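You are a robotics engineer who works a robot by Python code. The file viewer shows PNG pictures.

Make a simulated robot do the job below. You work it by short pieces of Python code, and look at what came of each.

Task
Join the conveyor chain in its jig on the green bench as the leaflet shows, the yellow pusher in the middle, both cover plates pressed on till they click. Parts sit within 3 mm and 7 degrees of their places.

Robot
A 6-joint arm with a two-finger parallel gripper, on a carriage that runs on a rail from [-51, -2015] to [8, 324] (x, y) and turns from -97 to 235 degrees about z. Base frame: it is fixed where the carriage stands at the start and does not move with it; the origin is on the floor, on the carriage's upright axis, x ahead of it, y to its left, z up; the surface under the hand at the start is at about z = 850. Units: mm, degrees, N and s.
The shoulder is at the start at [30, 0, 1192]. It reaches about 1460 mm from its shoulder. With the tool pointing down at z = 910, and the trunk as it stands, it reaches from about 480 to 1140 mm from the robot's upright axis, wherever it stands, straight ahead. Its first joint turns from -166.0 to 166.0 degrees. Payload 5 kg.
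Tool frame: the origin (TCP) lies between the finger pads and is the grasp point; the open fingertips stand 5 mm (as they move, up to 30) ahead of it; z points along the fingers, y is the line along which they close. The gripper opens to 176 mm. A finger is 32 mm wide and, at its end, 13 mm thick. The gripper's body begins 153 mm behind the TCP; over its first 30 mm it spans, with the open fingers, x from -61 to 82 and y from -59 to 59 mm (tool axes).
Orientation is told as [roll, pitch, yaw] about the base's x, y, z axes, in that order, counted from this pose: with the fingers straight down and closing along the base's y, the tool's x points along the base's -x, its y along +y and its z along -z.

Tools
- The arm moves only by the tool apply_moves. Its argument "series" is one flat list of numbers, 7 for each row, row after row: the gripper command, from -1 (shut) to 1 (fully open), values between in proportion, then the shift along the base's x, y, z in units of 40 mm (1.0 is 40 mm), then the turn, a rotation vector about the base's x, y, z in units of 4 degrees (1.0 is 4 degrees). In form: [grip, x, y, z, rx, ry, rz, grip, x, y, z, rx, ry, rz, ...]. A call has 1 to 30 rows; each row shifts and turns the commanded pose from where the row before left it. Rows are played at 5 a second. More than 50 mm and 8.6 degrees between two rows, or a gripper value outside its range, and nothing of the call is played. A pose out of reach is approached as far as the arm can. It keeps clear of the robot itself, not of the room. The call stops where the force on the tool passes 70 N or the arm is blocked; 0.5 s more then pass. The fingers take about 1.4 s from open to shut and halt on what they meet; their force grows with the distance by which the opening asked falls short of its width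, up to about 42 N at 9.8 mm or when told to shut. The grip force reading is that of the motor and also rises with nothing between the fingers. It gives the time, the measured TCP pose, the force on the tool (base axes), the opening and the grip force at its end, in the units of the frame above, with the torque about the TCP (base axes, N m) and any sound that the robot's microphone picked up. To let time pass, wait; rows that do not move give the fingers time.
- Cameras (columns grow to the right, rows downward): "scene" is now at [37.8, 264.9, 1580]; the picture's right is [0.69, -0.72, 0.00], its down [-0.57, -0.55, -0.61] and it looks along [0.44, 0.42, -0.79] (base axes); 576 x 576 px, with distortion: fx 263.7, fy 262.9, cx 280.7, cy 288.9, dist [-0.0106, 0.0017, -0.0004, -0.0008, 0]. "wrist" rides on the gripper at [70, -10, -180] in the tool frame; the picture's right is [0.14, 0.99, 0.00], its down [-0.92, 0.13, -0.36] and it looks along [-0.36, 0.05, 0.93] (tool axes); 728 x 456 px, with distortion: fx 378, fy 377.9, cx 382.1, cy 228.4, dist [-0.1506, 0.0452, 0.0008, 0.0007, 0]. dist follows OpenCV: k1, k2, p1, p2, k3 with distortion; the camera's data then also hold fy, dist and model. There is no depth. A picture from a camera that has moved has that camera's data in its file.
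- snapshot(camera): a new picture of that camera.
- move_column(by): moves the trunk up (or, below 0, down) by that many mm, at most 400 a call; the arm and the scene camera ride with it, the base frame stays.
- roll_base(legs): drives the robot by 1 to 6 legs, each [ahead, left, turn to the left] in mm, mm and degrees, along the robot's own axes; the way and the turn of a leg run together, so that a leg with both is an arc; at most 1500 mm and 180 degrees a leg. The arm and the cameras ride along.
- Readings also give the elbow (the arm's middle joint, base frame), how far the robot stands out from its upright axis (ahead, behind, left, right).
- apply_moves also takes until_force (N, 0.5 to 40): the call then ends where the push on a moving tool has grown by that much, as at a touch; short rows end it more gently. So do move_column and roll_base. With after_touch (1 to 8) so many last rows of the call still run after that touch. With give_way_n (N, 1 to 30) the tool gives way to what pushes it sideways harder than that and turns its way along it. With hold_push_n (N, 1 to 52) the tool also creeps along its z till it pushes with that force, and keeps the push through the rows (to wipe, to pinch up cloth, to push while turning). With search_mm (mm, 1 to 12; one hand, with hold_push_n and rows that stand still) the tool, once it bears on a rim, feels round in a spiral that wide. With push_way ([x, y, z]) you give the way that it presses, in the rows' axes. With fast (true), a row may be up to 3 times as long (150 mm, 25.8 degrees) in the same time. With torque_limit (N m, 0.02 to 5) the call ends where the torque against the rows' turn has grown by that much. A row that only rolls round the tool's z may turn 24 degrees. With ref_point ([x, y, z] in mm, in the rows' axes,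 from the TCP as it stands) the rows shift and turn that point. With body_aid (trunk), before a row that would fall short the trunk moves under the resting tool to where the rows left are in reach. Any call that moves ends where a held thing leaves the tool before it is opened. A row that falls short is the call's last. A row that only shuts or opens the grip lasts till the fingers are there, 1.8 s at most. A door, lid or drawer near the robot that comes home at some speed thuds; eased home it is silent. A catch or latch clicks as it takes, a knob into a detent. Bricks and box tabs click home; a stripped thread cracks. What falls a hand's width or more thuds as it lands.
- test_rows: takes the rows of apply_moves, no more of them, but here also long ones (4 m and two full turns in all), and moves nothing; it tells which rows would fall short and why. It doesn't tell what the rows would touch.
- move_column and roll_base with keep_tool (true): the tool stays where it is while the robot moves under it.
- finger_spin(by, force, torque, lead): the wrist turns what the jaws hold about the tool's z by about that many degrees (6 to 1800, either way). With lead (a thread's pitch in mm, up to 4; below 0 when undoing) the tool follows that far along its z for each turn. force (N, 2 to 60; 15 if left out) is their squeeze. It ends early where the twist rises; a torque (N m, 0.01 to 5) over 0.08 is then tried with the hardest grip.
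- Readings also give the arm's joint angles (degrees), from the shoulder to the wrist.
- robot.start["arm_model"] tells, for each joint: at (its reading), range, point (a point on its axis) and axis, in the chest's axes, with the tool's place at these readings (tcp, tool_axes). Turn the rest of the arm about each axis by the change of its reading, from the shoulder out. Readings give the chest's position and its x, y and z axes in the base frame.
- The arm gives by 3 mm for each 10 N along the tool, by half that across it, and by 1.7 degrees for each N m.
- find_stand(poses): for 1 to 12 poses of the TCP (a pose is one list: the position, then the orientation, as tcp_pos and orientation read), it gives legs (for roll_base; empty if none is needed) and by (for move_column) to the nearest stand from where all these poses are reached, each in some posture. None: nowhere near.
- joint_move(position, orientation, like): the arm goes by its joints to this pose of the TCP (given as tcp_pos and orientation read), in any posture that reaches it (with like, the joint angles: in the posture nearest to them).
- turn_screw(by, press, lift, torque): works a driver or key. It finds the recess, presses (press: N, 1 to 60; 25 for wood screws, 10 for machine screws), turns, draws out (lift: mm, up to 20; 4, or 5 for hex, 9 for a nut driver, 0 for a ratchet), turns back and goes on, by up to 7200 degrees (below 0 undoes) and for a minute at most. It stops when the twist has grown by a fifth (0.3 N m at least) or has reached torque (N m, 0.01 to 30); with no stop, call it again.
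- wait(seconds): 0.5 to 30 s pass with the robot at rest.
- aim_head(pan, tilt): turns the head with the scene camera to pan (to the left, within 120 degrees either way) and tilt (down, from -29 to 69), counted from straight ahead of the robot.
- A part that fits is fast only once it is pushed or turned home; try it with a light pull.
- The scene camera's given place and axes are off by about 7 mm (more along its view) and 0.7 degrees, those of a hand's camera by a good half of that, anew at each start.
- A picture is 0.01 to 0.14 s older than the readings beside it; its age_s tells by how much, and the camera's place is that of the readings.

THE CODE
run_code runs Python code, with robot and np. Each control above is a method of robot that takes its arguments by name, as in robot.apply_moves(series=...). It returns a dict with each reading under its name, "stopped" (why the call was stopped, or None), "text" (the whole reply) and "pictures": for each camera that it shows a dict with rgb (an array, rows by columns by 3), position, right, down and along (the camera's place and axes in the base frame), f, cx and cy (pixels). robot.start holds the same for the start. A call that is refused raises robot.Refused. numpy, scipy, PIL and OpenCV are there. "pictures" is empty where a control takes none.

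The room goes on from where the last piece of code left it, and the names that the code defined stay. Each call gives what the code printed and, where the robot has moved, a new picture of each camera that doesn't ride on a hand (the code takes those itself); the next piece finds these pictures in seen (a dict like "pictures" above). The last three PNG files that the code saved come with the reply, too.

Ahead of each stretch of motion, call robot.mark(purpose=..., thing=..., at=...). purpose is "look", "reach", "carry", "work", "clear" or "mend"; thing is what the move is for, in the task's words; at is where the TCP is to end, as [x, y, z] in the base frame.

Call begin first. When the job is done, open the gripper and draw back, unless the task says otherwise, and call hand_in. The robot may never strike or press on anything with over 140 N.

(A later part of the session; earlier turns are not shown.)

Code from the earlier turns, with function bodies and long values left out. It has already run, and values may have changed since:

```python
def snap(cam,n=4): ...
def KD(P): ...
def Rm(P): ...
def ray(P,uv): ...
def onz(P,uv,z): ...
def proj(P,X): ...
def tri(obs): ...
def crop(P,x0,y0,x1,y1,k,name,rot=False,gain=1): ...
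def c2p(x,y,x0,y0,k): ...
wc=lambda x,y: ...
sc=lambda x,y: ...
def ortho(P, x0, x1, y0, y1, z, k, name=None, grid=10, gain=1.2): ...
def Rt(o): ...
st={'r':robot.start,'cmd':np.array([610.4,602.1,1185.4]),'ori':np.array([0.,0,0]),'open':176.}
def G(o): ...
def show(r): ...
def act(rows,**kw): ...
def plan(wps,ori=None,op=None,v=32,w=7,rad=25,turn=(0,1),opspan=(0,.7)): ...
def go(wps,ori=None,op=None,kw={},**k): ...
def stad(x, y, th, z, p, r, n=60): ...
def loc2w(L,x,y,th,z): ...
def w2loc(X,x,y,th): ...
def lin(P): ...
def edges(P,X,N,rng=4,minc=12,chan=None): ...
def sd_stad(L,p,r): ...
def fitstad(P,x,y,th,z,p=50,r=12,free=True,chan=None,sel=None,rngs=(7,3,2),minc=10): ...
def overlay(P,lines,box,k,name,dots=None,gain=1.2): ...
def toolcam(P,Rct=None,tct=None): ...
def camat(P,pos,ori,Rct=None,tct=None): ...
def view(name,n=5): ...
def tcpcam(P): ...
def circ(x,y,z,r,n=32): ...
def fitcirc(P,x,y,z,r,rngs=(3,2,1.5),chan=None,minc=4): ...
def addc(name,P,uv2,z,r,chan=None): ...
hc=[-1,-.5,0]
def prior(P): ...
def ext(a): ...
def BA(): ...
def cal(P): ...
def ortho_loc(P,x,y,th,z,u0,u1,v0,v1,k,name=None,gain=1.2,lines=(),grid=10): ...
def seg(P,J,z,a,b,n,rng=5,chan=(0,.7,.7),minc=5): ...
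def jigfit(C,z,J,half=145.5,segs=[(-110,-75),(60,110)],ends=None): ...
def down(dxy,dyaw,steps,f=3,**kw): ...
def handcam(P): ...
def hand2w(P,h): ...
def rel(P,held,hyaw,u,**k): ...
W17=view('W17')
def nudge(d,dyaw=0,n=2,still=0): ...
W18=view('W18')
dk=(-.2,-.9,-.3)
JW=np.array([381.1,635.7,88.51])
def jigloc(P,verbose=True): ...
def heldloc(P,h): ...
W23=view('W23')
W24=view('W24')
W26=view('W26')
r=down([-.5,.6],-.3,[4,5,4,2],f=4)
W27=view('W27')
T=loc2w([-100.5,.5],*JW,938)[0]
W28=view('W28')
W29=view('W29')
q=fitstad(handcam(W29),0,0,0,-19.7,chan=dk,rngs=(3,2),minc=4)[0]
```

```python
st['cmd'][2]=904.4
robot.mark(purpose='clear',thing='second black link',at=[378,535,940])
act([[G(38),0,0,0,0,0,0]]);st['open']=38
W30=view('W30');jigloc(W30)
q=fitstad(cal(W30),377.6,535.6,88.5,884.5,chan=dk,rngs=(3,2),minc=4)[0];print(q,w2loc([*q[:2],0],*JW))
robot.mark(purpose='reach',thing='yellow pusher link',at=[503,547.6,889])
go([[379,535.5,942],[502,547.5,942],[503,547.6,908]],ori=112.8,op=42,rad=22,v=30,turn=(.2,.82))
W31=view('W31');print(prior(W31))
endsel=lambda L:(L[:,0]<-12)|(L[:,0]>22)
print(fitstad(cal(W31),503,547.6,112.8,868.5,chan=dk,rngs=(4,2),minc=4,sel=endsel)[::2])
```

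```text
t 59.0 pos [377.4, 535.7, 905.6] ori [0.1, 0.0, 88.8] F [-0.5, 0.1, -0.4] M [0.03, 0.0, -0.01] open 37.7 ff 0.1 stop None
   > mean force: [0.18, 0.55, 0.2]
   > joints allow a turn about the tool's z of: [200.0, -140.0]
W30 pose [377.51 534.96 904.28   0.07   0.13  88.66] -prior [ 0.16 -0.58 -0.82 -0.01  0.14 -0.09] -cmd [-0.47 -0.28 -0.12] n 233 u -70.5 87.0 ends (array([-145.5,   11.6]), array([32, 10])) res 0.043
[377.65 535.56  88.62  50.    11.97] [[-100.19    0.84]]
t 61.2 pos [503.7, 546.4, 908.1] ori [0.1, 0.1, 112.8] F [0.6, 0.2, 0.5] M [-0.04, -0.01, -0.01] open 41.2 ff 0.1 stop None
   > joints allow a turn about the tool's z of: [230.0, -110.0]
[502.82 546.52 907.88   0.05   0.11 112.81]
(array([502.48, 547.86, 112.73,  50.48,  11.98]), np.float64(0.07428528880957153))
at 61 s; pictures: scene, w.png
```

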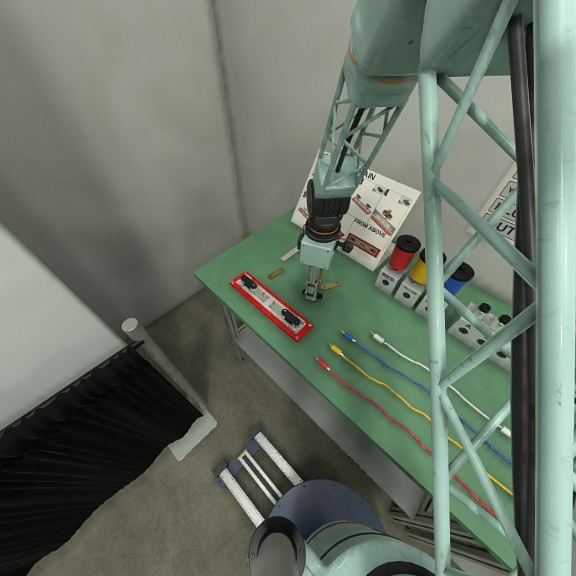

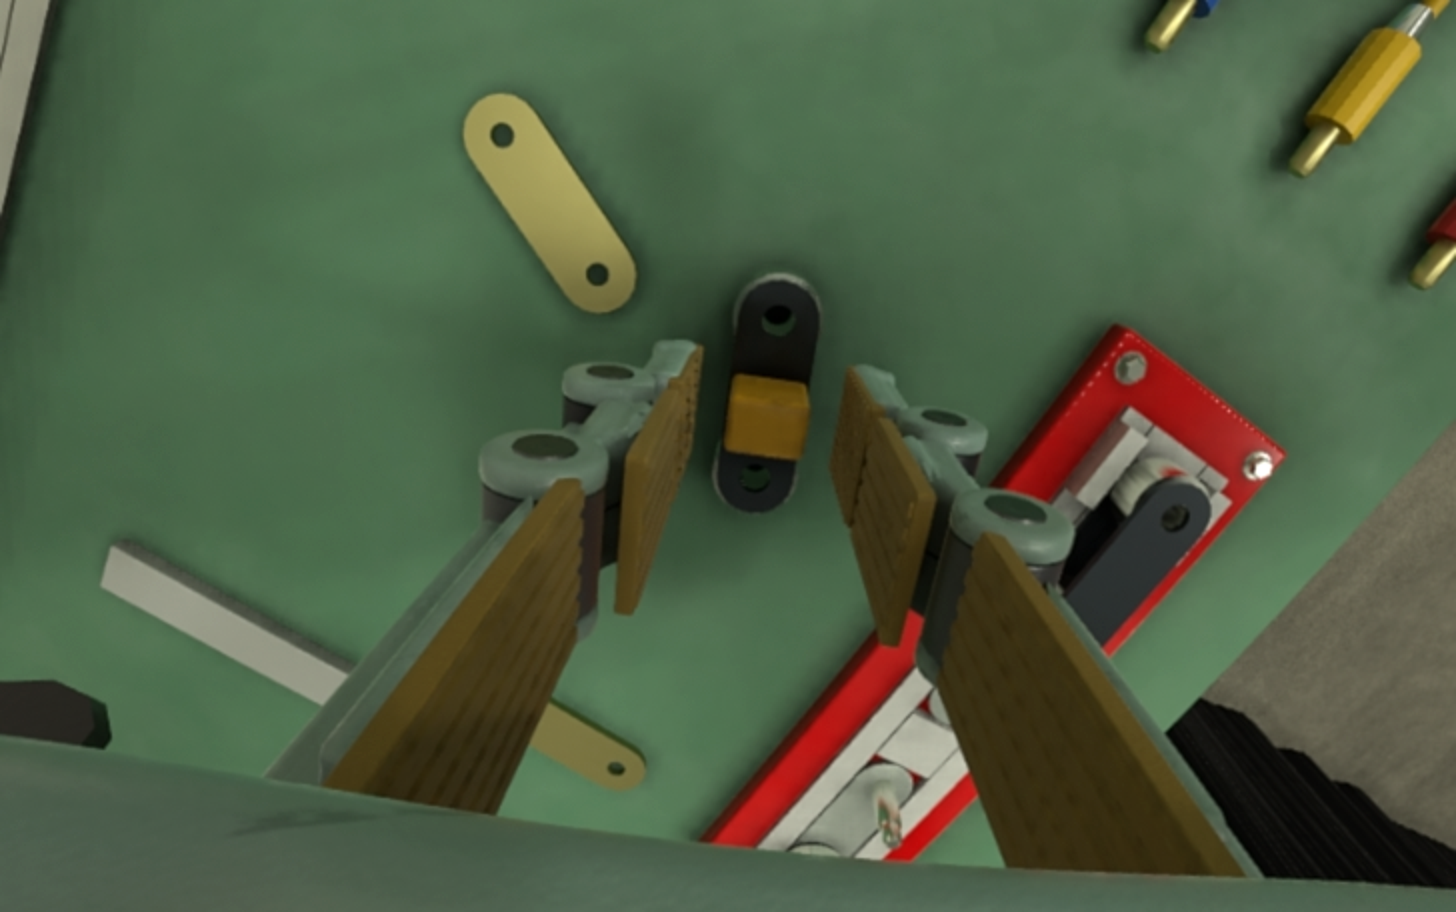

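```python
go([[502.6,547.7,889]],ori=112.75,op=32,v=9)
r=act([[G(17),0,0,0,0,0,0]]);st['open']=17
W32=view('W32');print(prior(W32))
q=fitstad(handcam(W32),0,0,0,-20.2,chan=dk,rngs=(4,2),minc=4,sel=endsel)[0];print(q)
assert 22<r['opening']<25 and abs(q[0])<2 and abs(q[1])<1
T=loc2w([-.1-q[0],.1-q[1]],*JW,937)[0]
robot.mark(purpose='carry',thing='yellow pusher link',at=[float(T[0]),float(T[1]),905])
go([[502,548,952],[T[0]+.5,T[1]-.5,952],T],ori=88.5,rad=22,v=30,turn=(.22,.9))
W33=view('W33');jigloc(W33)
q=fitstad(handcam(W33),0,0,0,-20.2,chan=dk,rngs=(3,2),minc=4,sel=endsel)[0];print(q)
print(heldloc(W33,[q[0]-25,q[1],-39.7]),heldloc(W33,[q[0]+25,q[1],-39.7]))
crop(W33,300,100,470,340,6,'b.png',gain=1.3)
```

```text
t 62.4 pos [502.2, 547.2, 890.3] ori [0.0, 0.1, 112.8] F [-0.3, -0.4, -1.0] M [-0.06, -0.02, -0.02] open 31.8 ff 0.1 stop None
   > joints allow a turn about the tool's z of: [230.0, -110.0]
t 63.2 pos [502.1, 547.1, 890.4] ori [0.1, 0.1, 112.8] F [-0.2, 0.2, -0.1] M [0.01, 0.04, -0.02] open 23.5 ff 25.2 stop None
   > mean force: [0.22, -0.14, 0.12]
   > joints allow a turn about the tool's z of: [230.0, -110.0]
[501.6  547.55 889.4    0.03   0.11 112.78]
[ 0.38 -0.09 -0.05 50.6  11.97]
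t 65.8 pos [380.4, 633.7, 937.9] ori [0.0, -0.1, 88.7] F [0.2, -0.3, -1.1] M [0.01, -0.01, -0.01] open 23.5 ff 24.9 stop None
   > joints allow a turn about the tool's z of: [200.0, -140.0]
W33 pose [380.55 634.07 937.22  -0.01  -0.07  88.7 ] -prior [ 0.05 -0.    0.03 -0.    0.04 -0.  ] -cmd [-0.35 -1.16  0.22] n 164 u -108.0 108.0 ends (array([], dtype=float64), array([], dtype=int64)) res 0.036
[ 0.6  -0.03  0.06 49.93 12.1 ]
(array([-26.  ,   0.39]), np.float64(897.49)) (array([24.  ,  0.55]), np.float64(897.55))
at 66 s; pictures: scene, w.png, b.png
```

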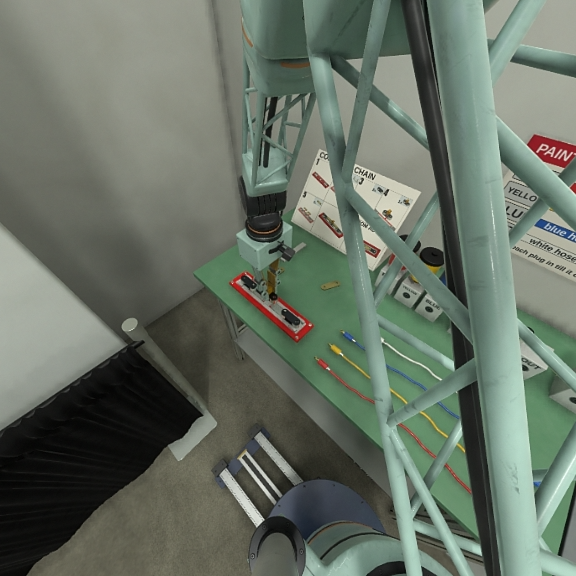

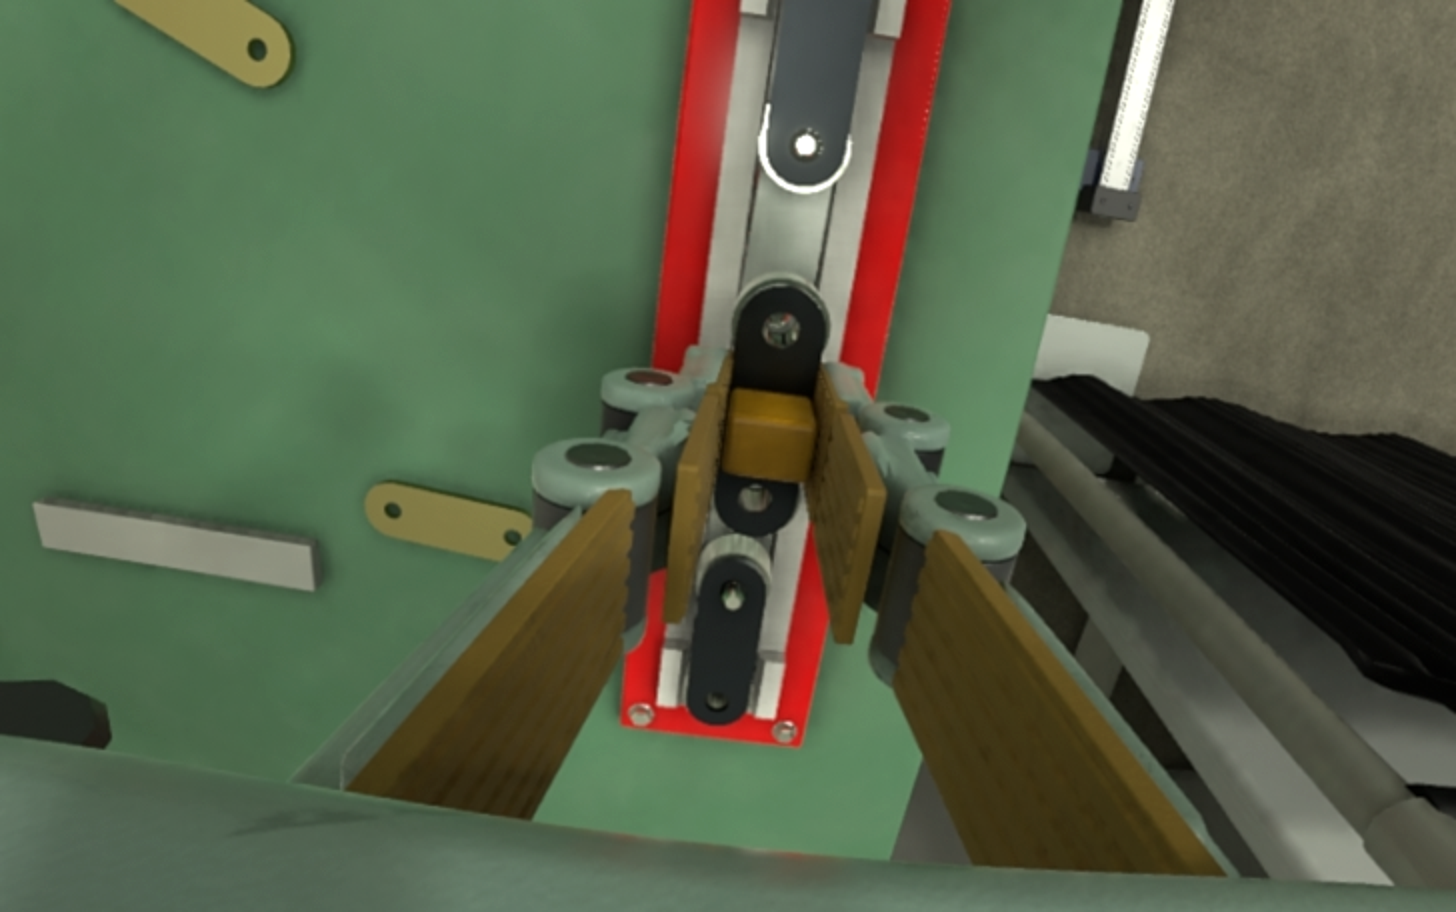

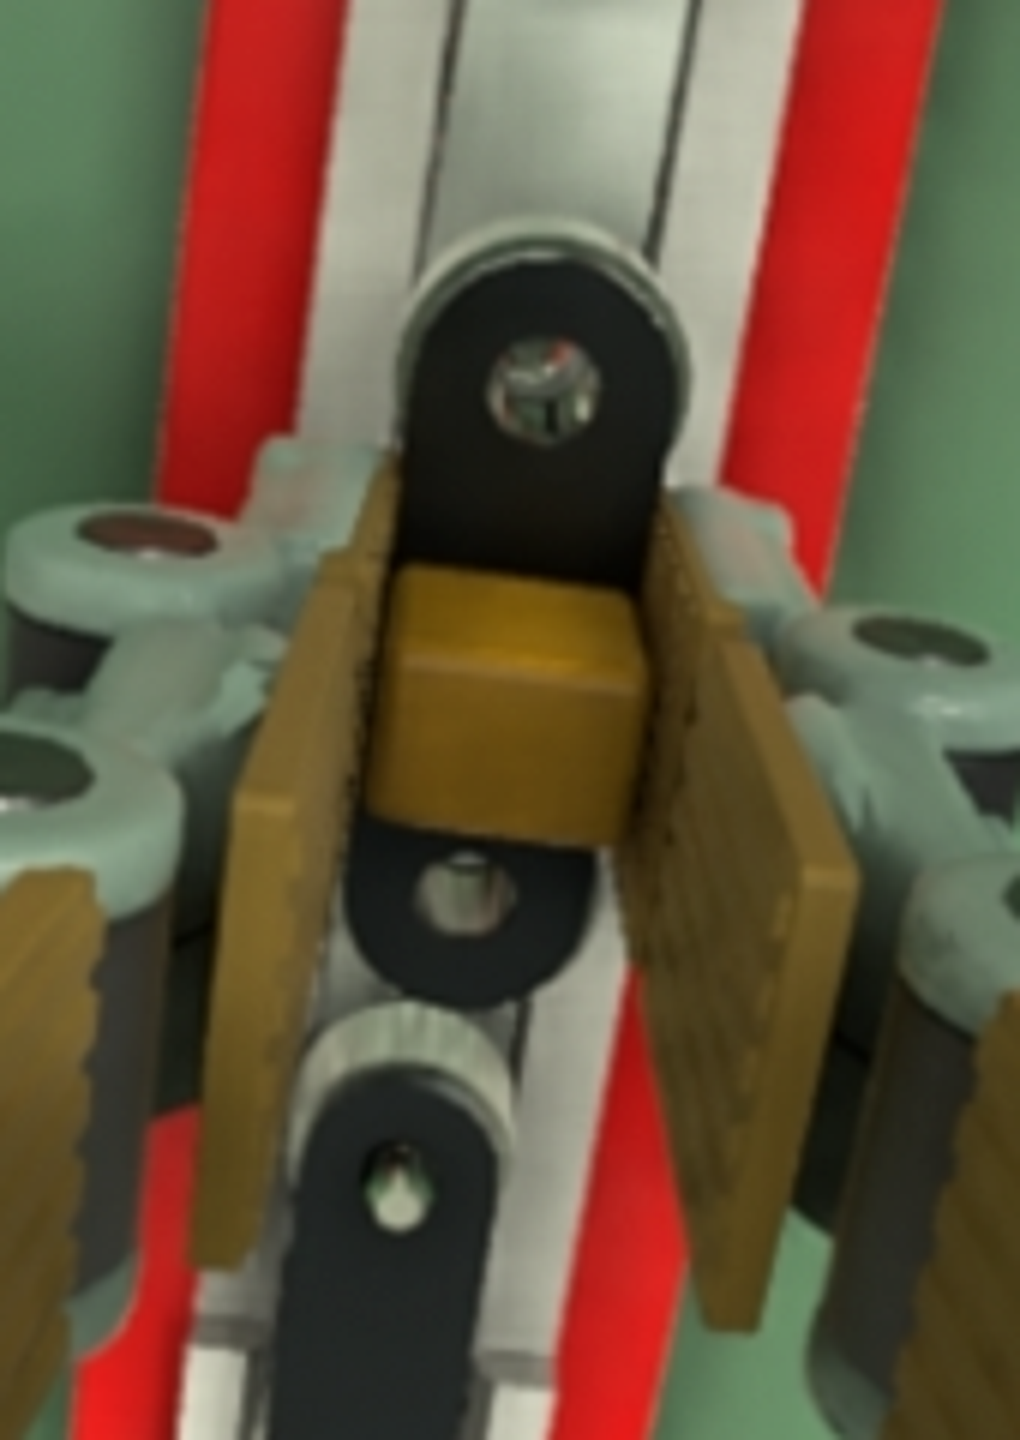

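```python
def pintop(P,u,v,z=892):
    X=loc2w([u,v],*JW,z)[0];f=fitcirc(cal(P),X[0],X[1],z,3,rngs=(3,2,1.5),chan=(.6,.6,.6),minc=6)
    return None if f is None else (w2loc([*f[0][:2],0],*JW)[0],round(f[0][2],2),round(f[2],2))
a,b=pintop(W33,-75,.7),pintop(W33,75,-.4);print(a,b)
assert abs(a[0][0]+75)<1.2
down([0,0],-.05,[1.5,1.5,1.5,1.5,2,2,3,4,4,4,3,2,1,1,1,1,1],f=6)
W34=view('W34');jigloc(W34)
q=fitstad(handcam(W34),0,0,0,-20.2,chan=dk,rngs=(3,2),minc=4,sel=endsel)[0];print(q)
print(heldloc(W34,[q[0]-25,q[1],-39.7]),heldloc(W34,[q[0]+25,q[1],-39.7]))
print([pintop(W34,u,0) for u in (-75,-25,25,75)])
crop(W34,300,100,470,340,6,'b.png',gain=1.3)
```

```text
(array([-75.64,   0.43]), np.float64(2.76), np.float64(0.06)) (array([75.08, -0.53]), np.float64(2.78), np.float64(0.05))
t 70.1 pos [380.6, 634.3, 904.7] ori [0.0, 0.0, 88.2] F [0.2, 0.8, 0.2] M [-0.08, 0.02, 0.0] open 23.5 ff 25.1 stop stopped in row 17: the force on the tool changed by as much as was asked; the commanded pose now lies on the row's line, as far along as the tool got
   > joints allow a turn about the tool's z of: [200.0, -140.0]
   > stopped in row 17: the force on the tool changed by as much as was asked; the commanded pose now lies on the row's line, as far along as the tool got
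W34 pose [380.29 634.92 904.63  -0.09   0.1   88.25] -prior [-0.24  0.01  0.34  0.    0.14  0.02] -cmd [-0.6  -0.31  0.36] n 181 u -108.0 108.0 ends (array([], dtype=float64), array([], dtype=int64)) res 0.037
[ 0.57 -0.04 -0.08 50.12 12.02]
(array([-25.3,   0.8]), np.float64(864.98)) (array([24.7 ,  0.57]), np.float64(864.89))
[(array([-75.75,   0.56]), np.float64(2.72), np.float64(0.06)), (array([-25.85,   0.53]), np.float64(3.07), np.float64(0.06)), (array([25.01,  0.53]), np.float64(2.81), np.float64(0.06)), (array([75.44, -0.37]), np.float64(2.7), np.float64(0.07))]
at 70 s; pictures: scene, w.png, b.png
```

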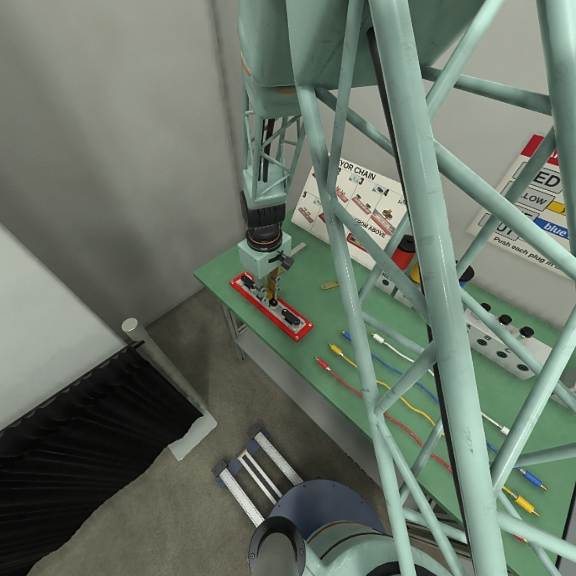

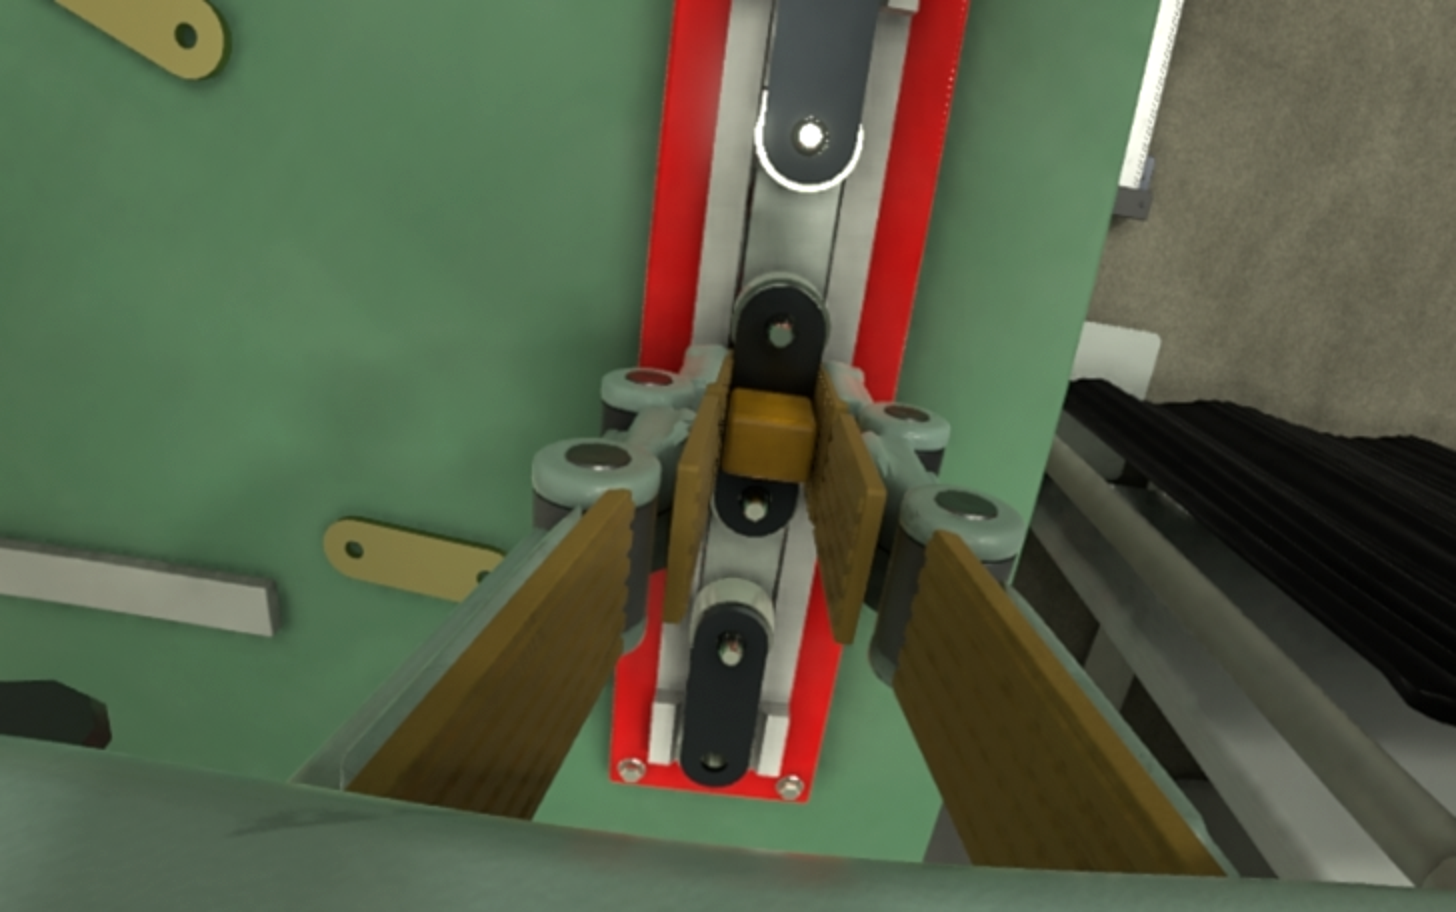

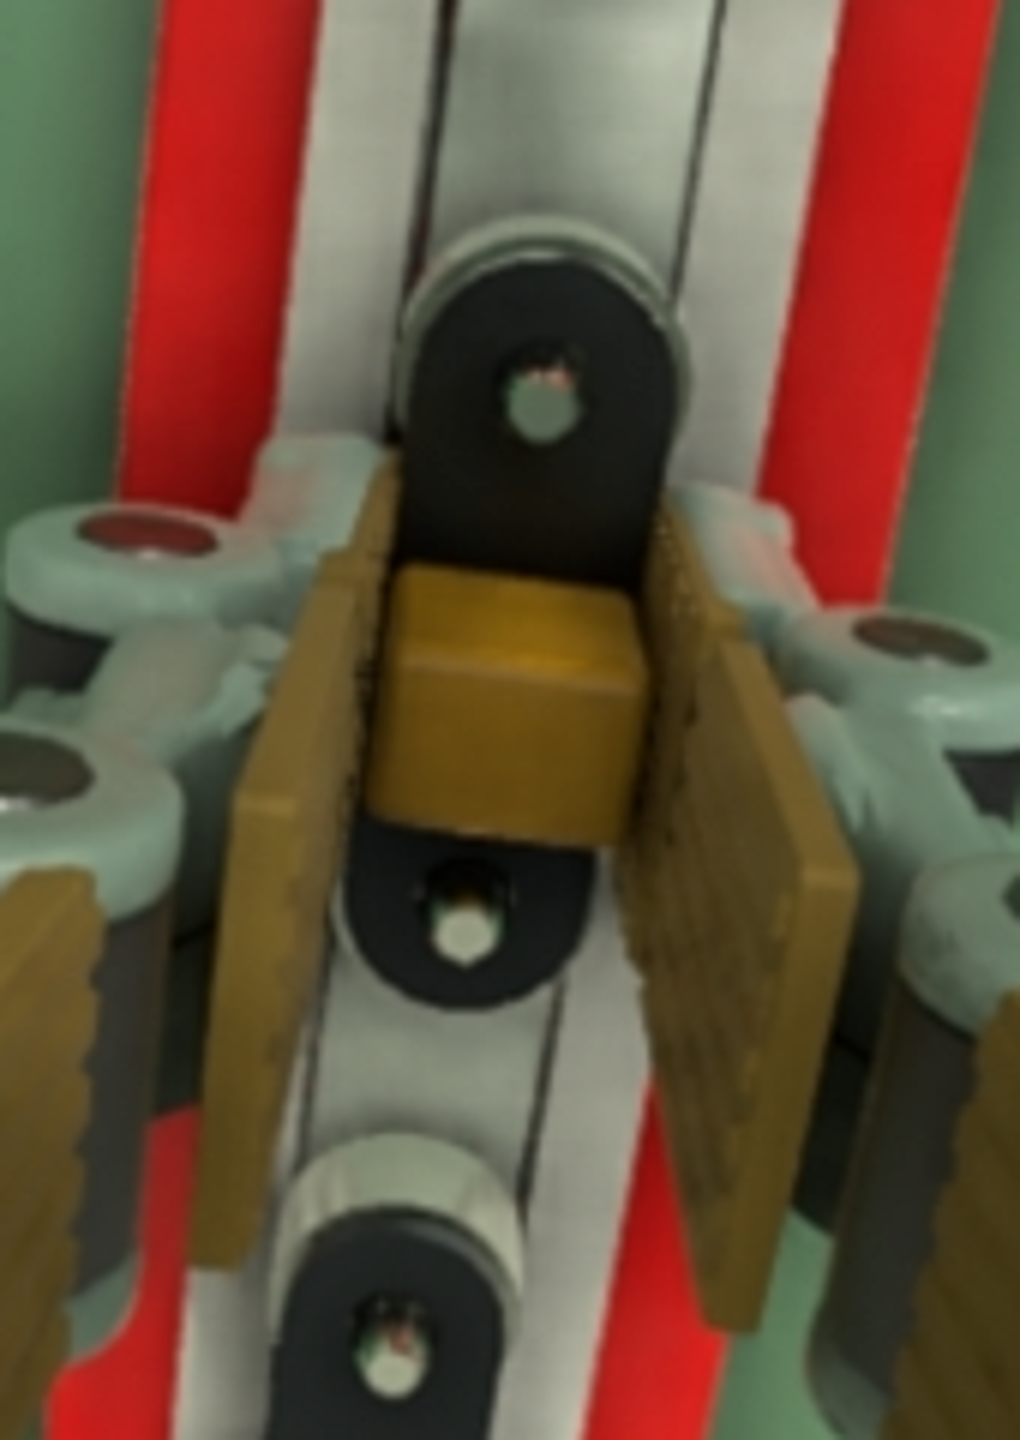

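```python
robot.mark(purpose='clear',thing='yellow pusher link',at=[381,635,960])
act([[G(38),0,0,0,0,0,0]]);st['open']=38
W35=view('W35');jigloc(W35)
for z in (892,893,894):print(z,[pintop(W35,u,0,z)[0] for u in (-75,-25,25,75)])
br=(1,.5,0)
for P in (W17,W18,W23,W24): print(fitstad(cal(P),497.8,713.3,-6.4,853.3,rngs=(4,2),chan=br)[::2])
for P in (W26,W28,W31): print(fitstad(cal(P),588.9,531.5,-27,853.3,rngs=(4,2),chan=br)[::2])
robot.mark(purpose='reach',thing='first cover plate',at=[497.9,713.3,878])
go([[381,635.5,965],[497,712.5,965],[497.9,713.3,890]],ori=173.6,op=38,rad=20,v=32,w=7.5,turn=(.2,.9))
W36=view('W36');print(prior(W36))
for z in (852.3,853.3):print(fitstad(cal(W36),497.9,713.3,173.6,z,rngs=(6,2),chan=br)[::2])
crop(W36,300,100,470,300,7,'b.png',gain=1.3)
```

```text
t 70.6 pos [380.5, 634.3, 904.6] ori [0.0, 0.0, 88.2] F [0.0, 0.8, 0.4] M [-0.02, -0.03, 0.05] open 38.1 ff 0.1 stop None
   > mean force: [0.13, 0.25, 0.41]
   > joints allow a turn about the tool's z of: [200.0, -140.0]
W35 pose [380.23 634.88 904.49  -0.08   0.2   88.26] -prior [-0.28  0.01  0.25  0.    0.22  0.03] -cmd [-0.67 -0.34  0.22] n 213 u -108.0 108.0 ends (array([], dtype=float64), array([], dtype=int64)) res 0.035
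892 [array([-75.78,   0.52]), array([-25.89,   0.42]), array([25.03,  0.51]), array([75.29, -0.32])]
893 [array([-75.72,   0.47]), array([-26.08,   0.37]), array([24.57,  0.46]), array([74.58, -0.36])]
894 [array([-75.66,   0.42]), array([-26.28,   0.32]), array([24.11,  0.41]), array([73.86, -0.41])]
(array([498.22, 713.67,  -6.44,  49.86,  12.14]), np.float64(0.047920842757647186))
(array([498.26, 713.74,  -6.44,  49.93,  12.14]), np.float64(0.044984481464076076))
(array([498.07, 713.66,  -6.49,  49.78,  12.06]), np.float64(0.03441009047525423))
(array([498.14, 713.78,  -6.44,  49.91,  12.06]), np.float64(0.038327211262636496))
(array([588.4 , 531.74, -26.82,  49.84,  12.09]), np.float64(0.05457088692668677))
(array([589.74, 532.15, -26.64,  50.1 ,  12.14]), np.float64(0.04569431660252565))
(array([588.95, 531.66, -26.88,  49.77,  12.13]), np.float64(0.04375637407945554))
t 74.7 pos [497.6, 712.3, 889.2] ori [0.2, 0.1, 173.6] F [-0.3, 0.6, -0.8] M [0.01, 0.02, 0.0] open 38.1 ff 0.0 stop None
   > joints allow a turn about the tool's z of: [290.0, -50.0]
[497.03 712.17 889.07   0.16   0.04 173.55]
(array([496.97, 713.21, 173.57,  49.74,  12.17]), np.float64(0.04432033036265004))
(array([497.27, 713.22, 173.57,  49.51,  12.11]), np.float64(0.04425516231190052))
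at 75 s; pictures: scene, w.png, b.png
```

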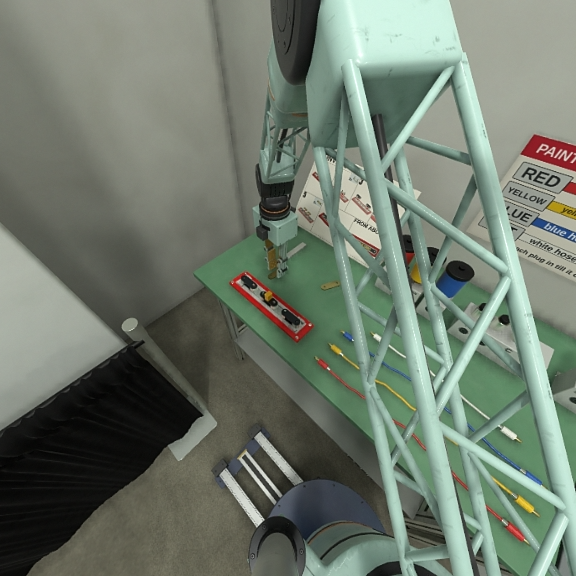

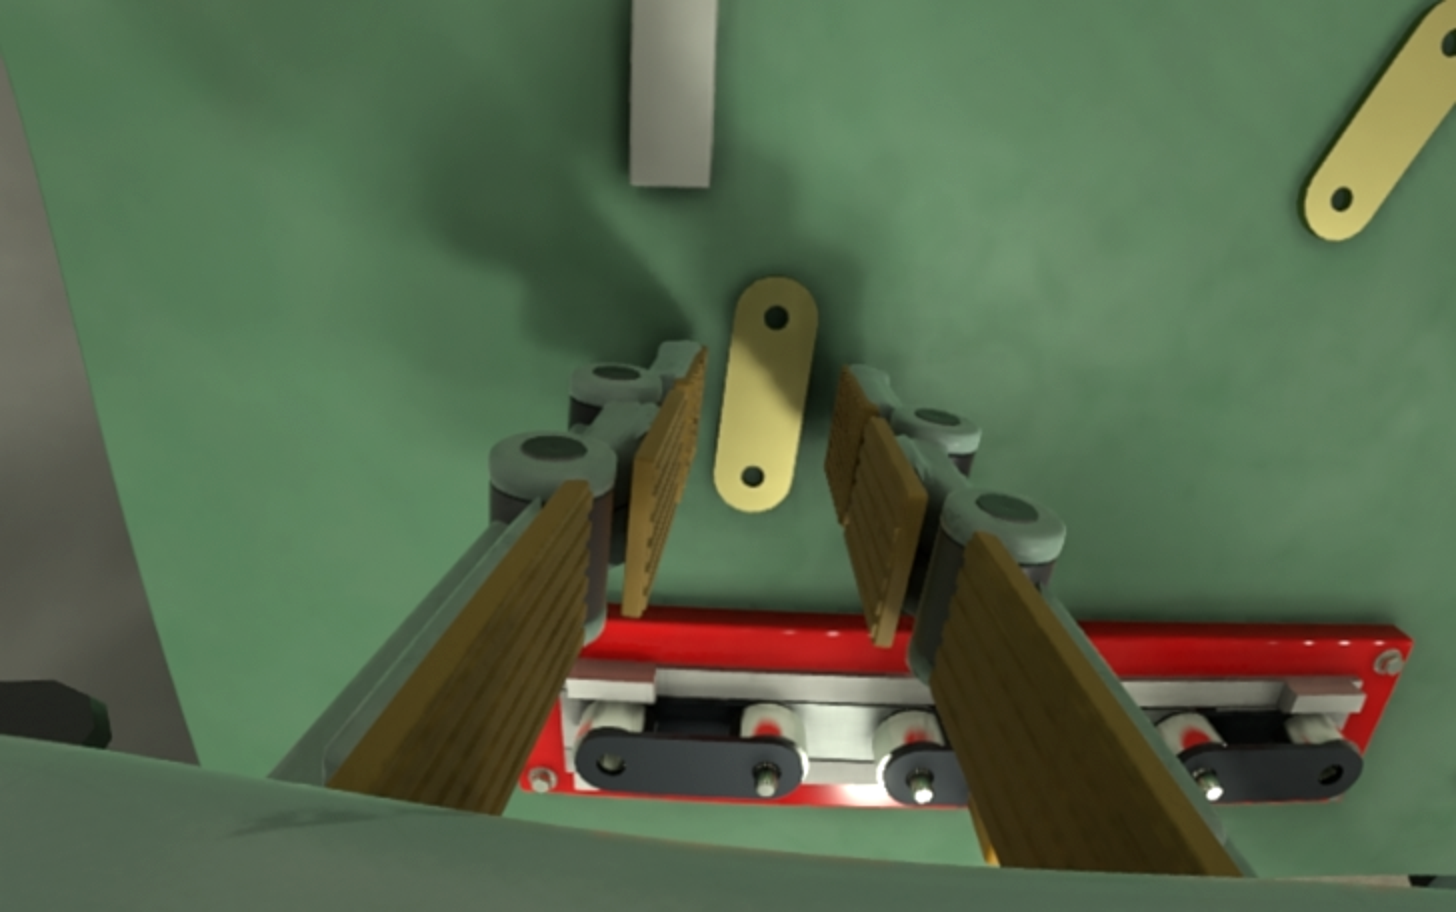

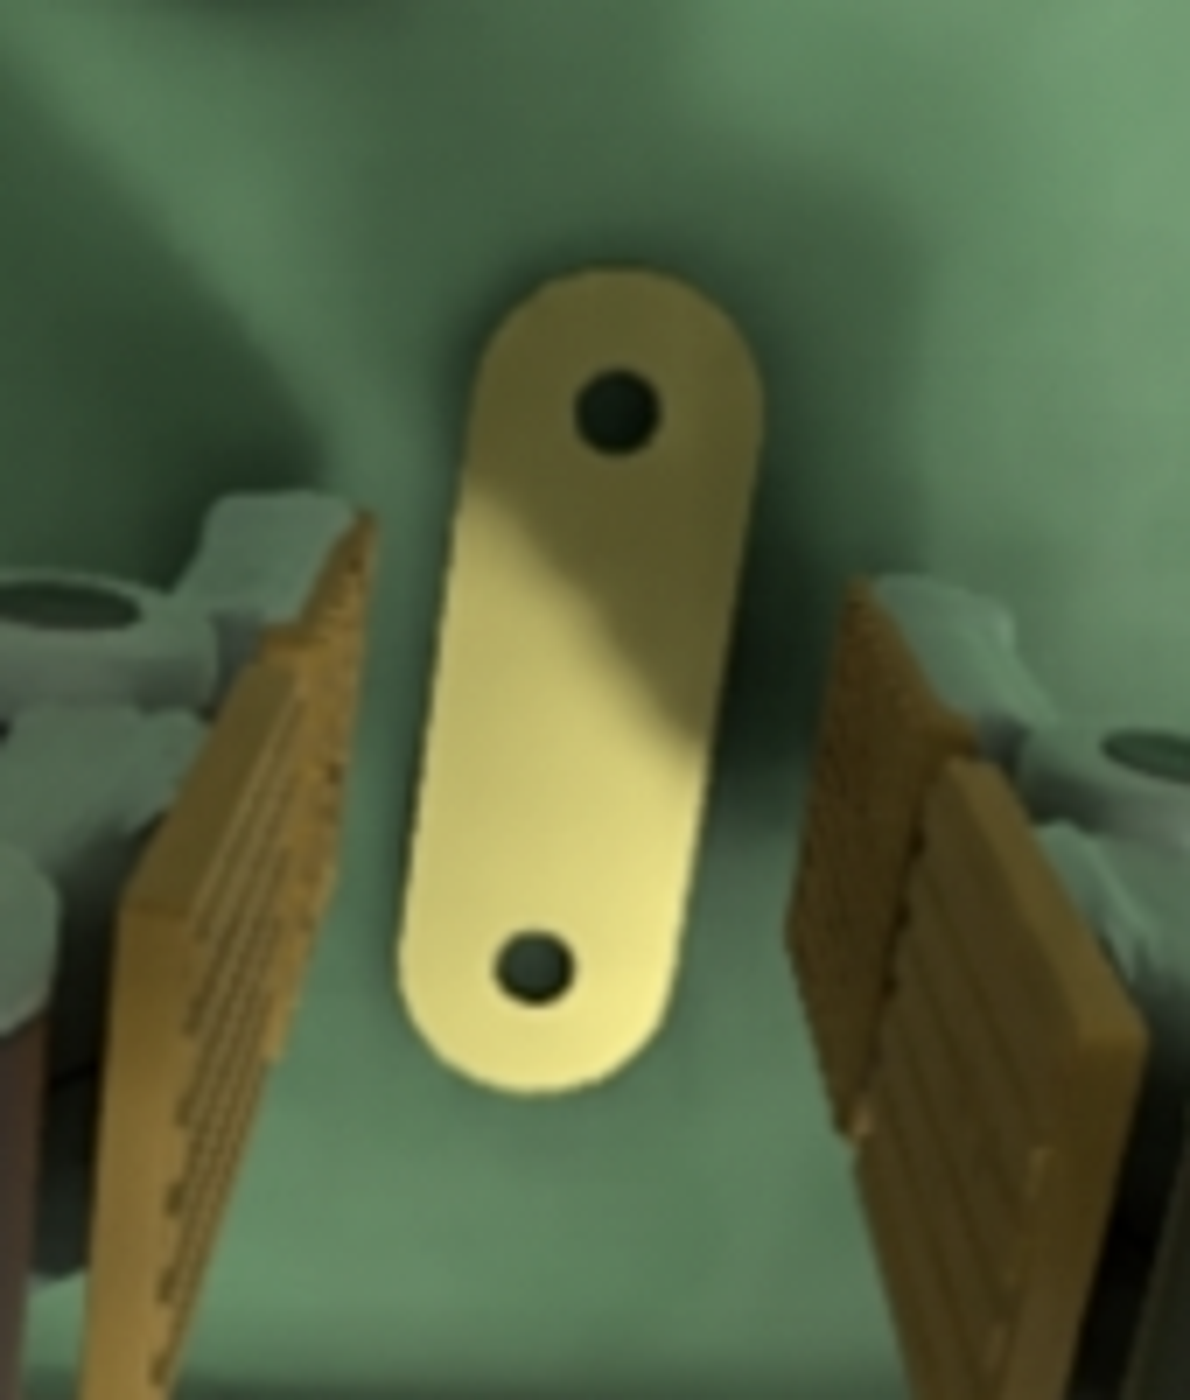

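```python
def pinch(dxy):
    d=st['cmd'][2]-877.8;g=G(33)
    rows=[[g,dxy[0]/40*a,dxy[1]/40*a,-d*b/40,0,0,0] for a,b in [(1,.3),(0,.35),(0,.2),(0,.1),(0,.05),(0,0),(0,0)]]
    r=act(rows);st['cmd']=st['cmd']+[*dxy,-d];st['open']=33
    if 1.5<r['mean force'][2]<9:
        act([[G(17),0,0,0,0,0,0]]);st['open']=17
pinch([-.5,0])
W37=view('W37');print(prior(W37))
def holes(P,z,x=0):
    H=handcam(P);f=[fitcirc(H,x+s*25,0,z,3.55,rngs=(4,2,1.5),chan=hc) for s in (-1,1)]
    return np.array([a[0] for a in f])
for z in (-25,-26):print(fitstad(handcam(W37),0,0,0,z,rngs=(4,2),chan=br,sel=lambda L:np.abs(L[:,0])>22,minc=4)[::2],holes(W37,z).ravel())
crop(W37,300,100,470,300,7,'b.png',gain=1.3)
```

```text
t 76.2 pos [498.2, 711.9, 878.6] ori [0.1, 0.2, 173.5] F [1.5, -1.9, 4.8] M [0.0, -0.04, -0.03] open 33.0 ff 0.1 stop None
   > mean force: [1.58, -1.29, 4.67]
   > joints allow a turn about the tool's z of: [290.0, -50.0]
t 77.2 pos [496.4, 712.5, 878.3] ori [0.1, 0.1, 173.4] F [-0.9, 0.7, 4.2] M [-0.03, 0.01, -0.03] open 23.6 ff 26.1 stop None
   > mean force: [0.5, -0.78, 4.39]
   > joints allow a turn about the tool's z of: [290.0, -50.0]
[496.09 712.74 877.83   0.02   0.08 173.4 ]
(array([-0.62, -0.19, -0.05, 49.89, 12.07]), np.float64(0.03894760766110217)) [-25.82  -0.2    3.54  24.3   -0.31   3.52]
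(array([-0.32, -0.14, -0.05, 50.13, 12.13]), np.float64(0.03941714522948114)) [-25.64  -0.15   3.55  24.73  -0.26   3.53]
at 77 s; pictures: scene, w.png, b.png
```

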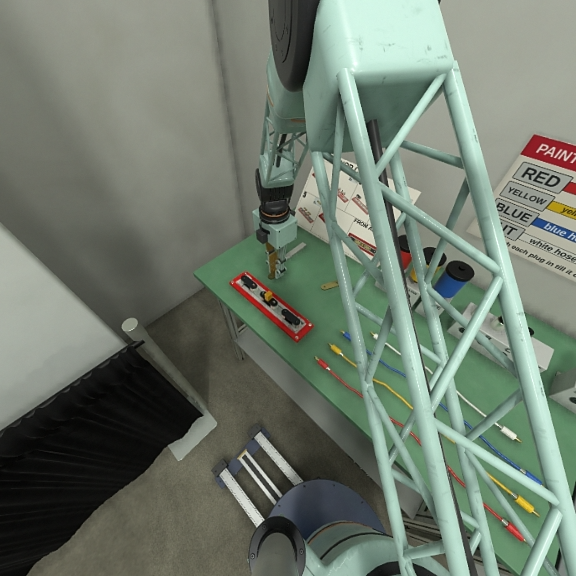

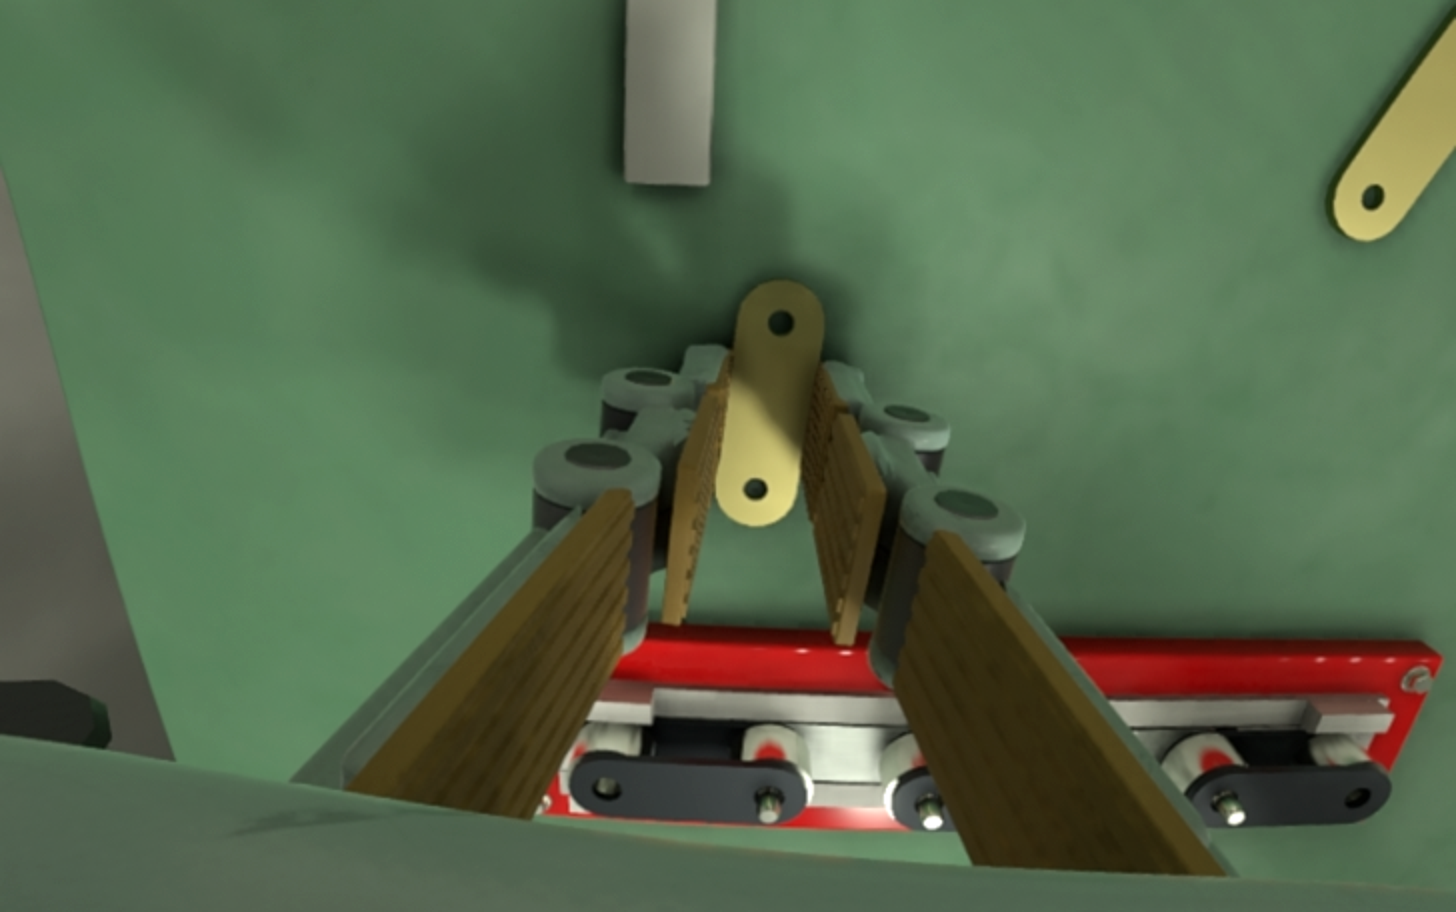

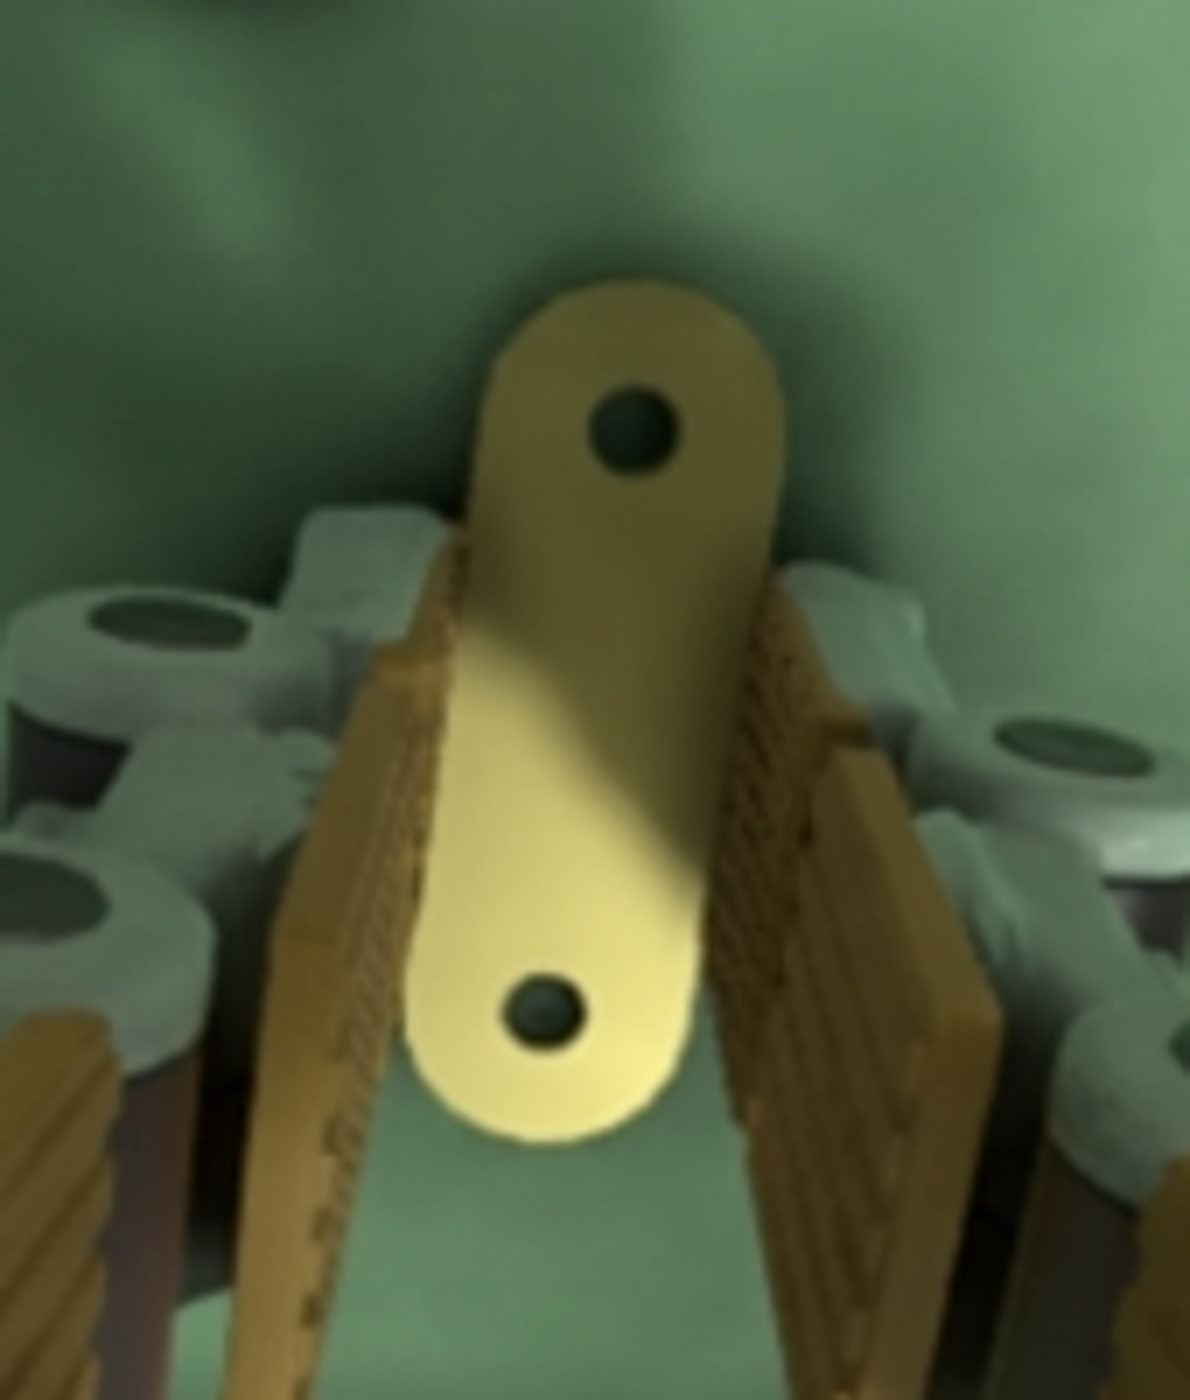

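```python
T=loc2w([50.3,.25],*JW,925)[0]
robot.mark(purpose='carry',thing='first cover plate',at=[float(T[0]),float(T[1]),915])
go([[496.5,713,950],[T[0]+.5,T[1]+1,950],T],ori=87.65,rad=22,v=30,w=7.5,turn=(.15,.8))
W38=view('W38');jigloc(W38)
h=holes(W38,-25.3);print(h,fitstad(handcam(W38),0,0,0,-25.3,rngs=(4,2),chan=(.5,.3,-1),minc=3)[::2])
print([heldloc(W38,[-.6+s*25,-.2,-29.3]) for s in (-1,1)],pintop(W38,-26,.4,893))
crop(W38,300,40,470,300,6,'b.png',gain=1.3)
```

```text
t 81.6 pos [382.2, 685.1, 924.0] ori [0.1, 0.1, 87.7] F [0.2, 1.0, -0.1] M [0.0, 0.01, 0.0] open 23.6 ff 25.9 stop None
   > joints allow a turn about the tool's z of: [190.0, -140.0]
W38 pose [381.75 685.63 924.62   0.14   0.1   87.81] -prior [-0.13  0.    0.61  0.    0.05  0.07] -cmd [-0.4  -0.36 -0.38] n 143 u -67.5 108.0 ends (array([], dtype=float64), array([], dtype=int64)) res 0.048
[[-26.14  -0.21   3.35]
 [ 23.63  -0.23   2.95]] (array([-0.71, -0.45, -0.17, 51.25, 12.16]), np.float64(0.15004130735910337))
[(array([24.28,  0.83]), np.float64(895.37)), (array([74.28,  0.22]), np.float64(895.28))] (array([-25.36,   0.48]), np.float64(2.78), np.float64(0.04))
at 82 s; pictures: scene, w.png, b.png
```

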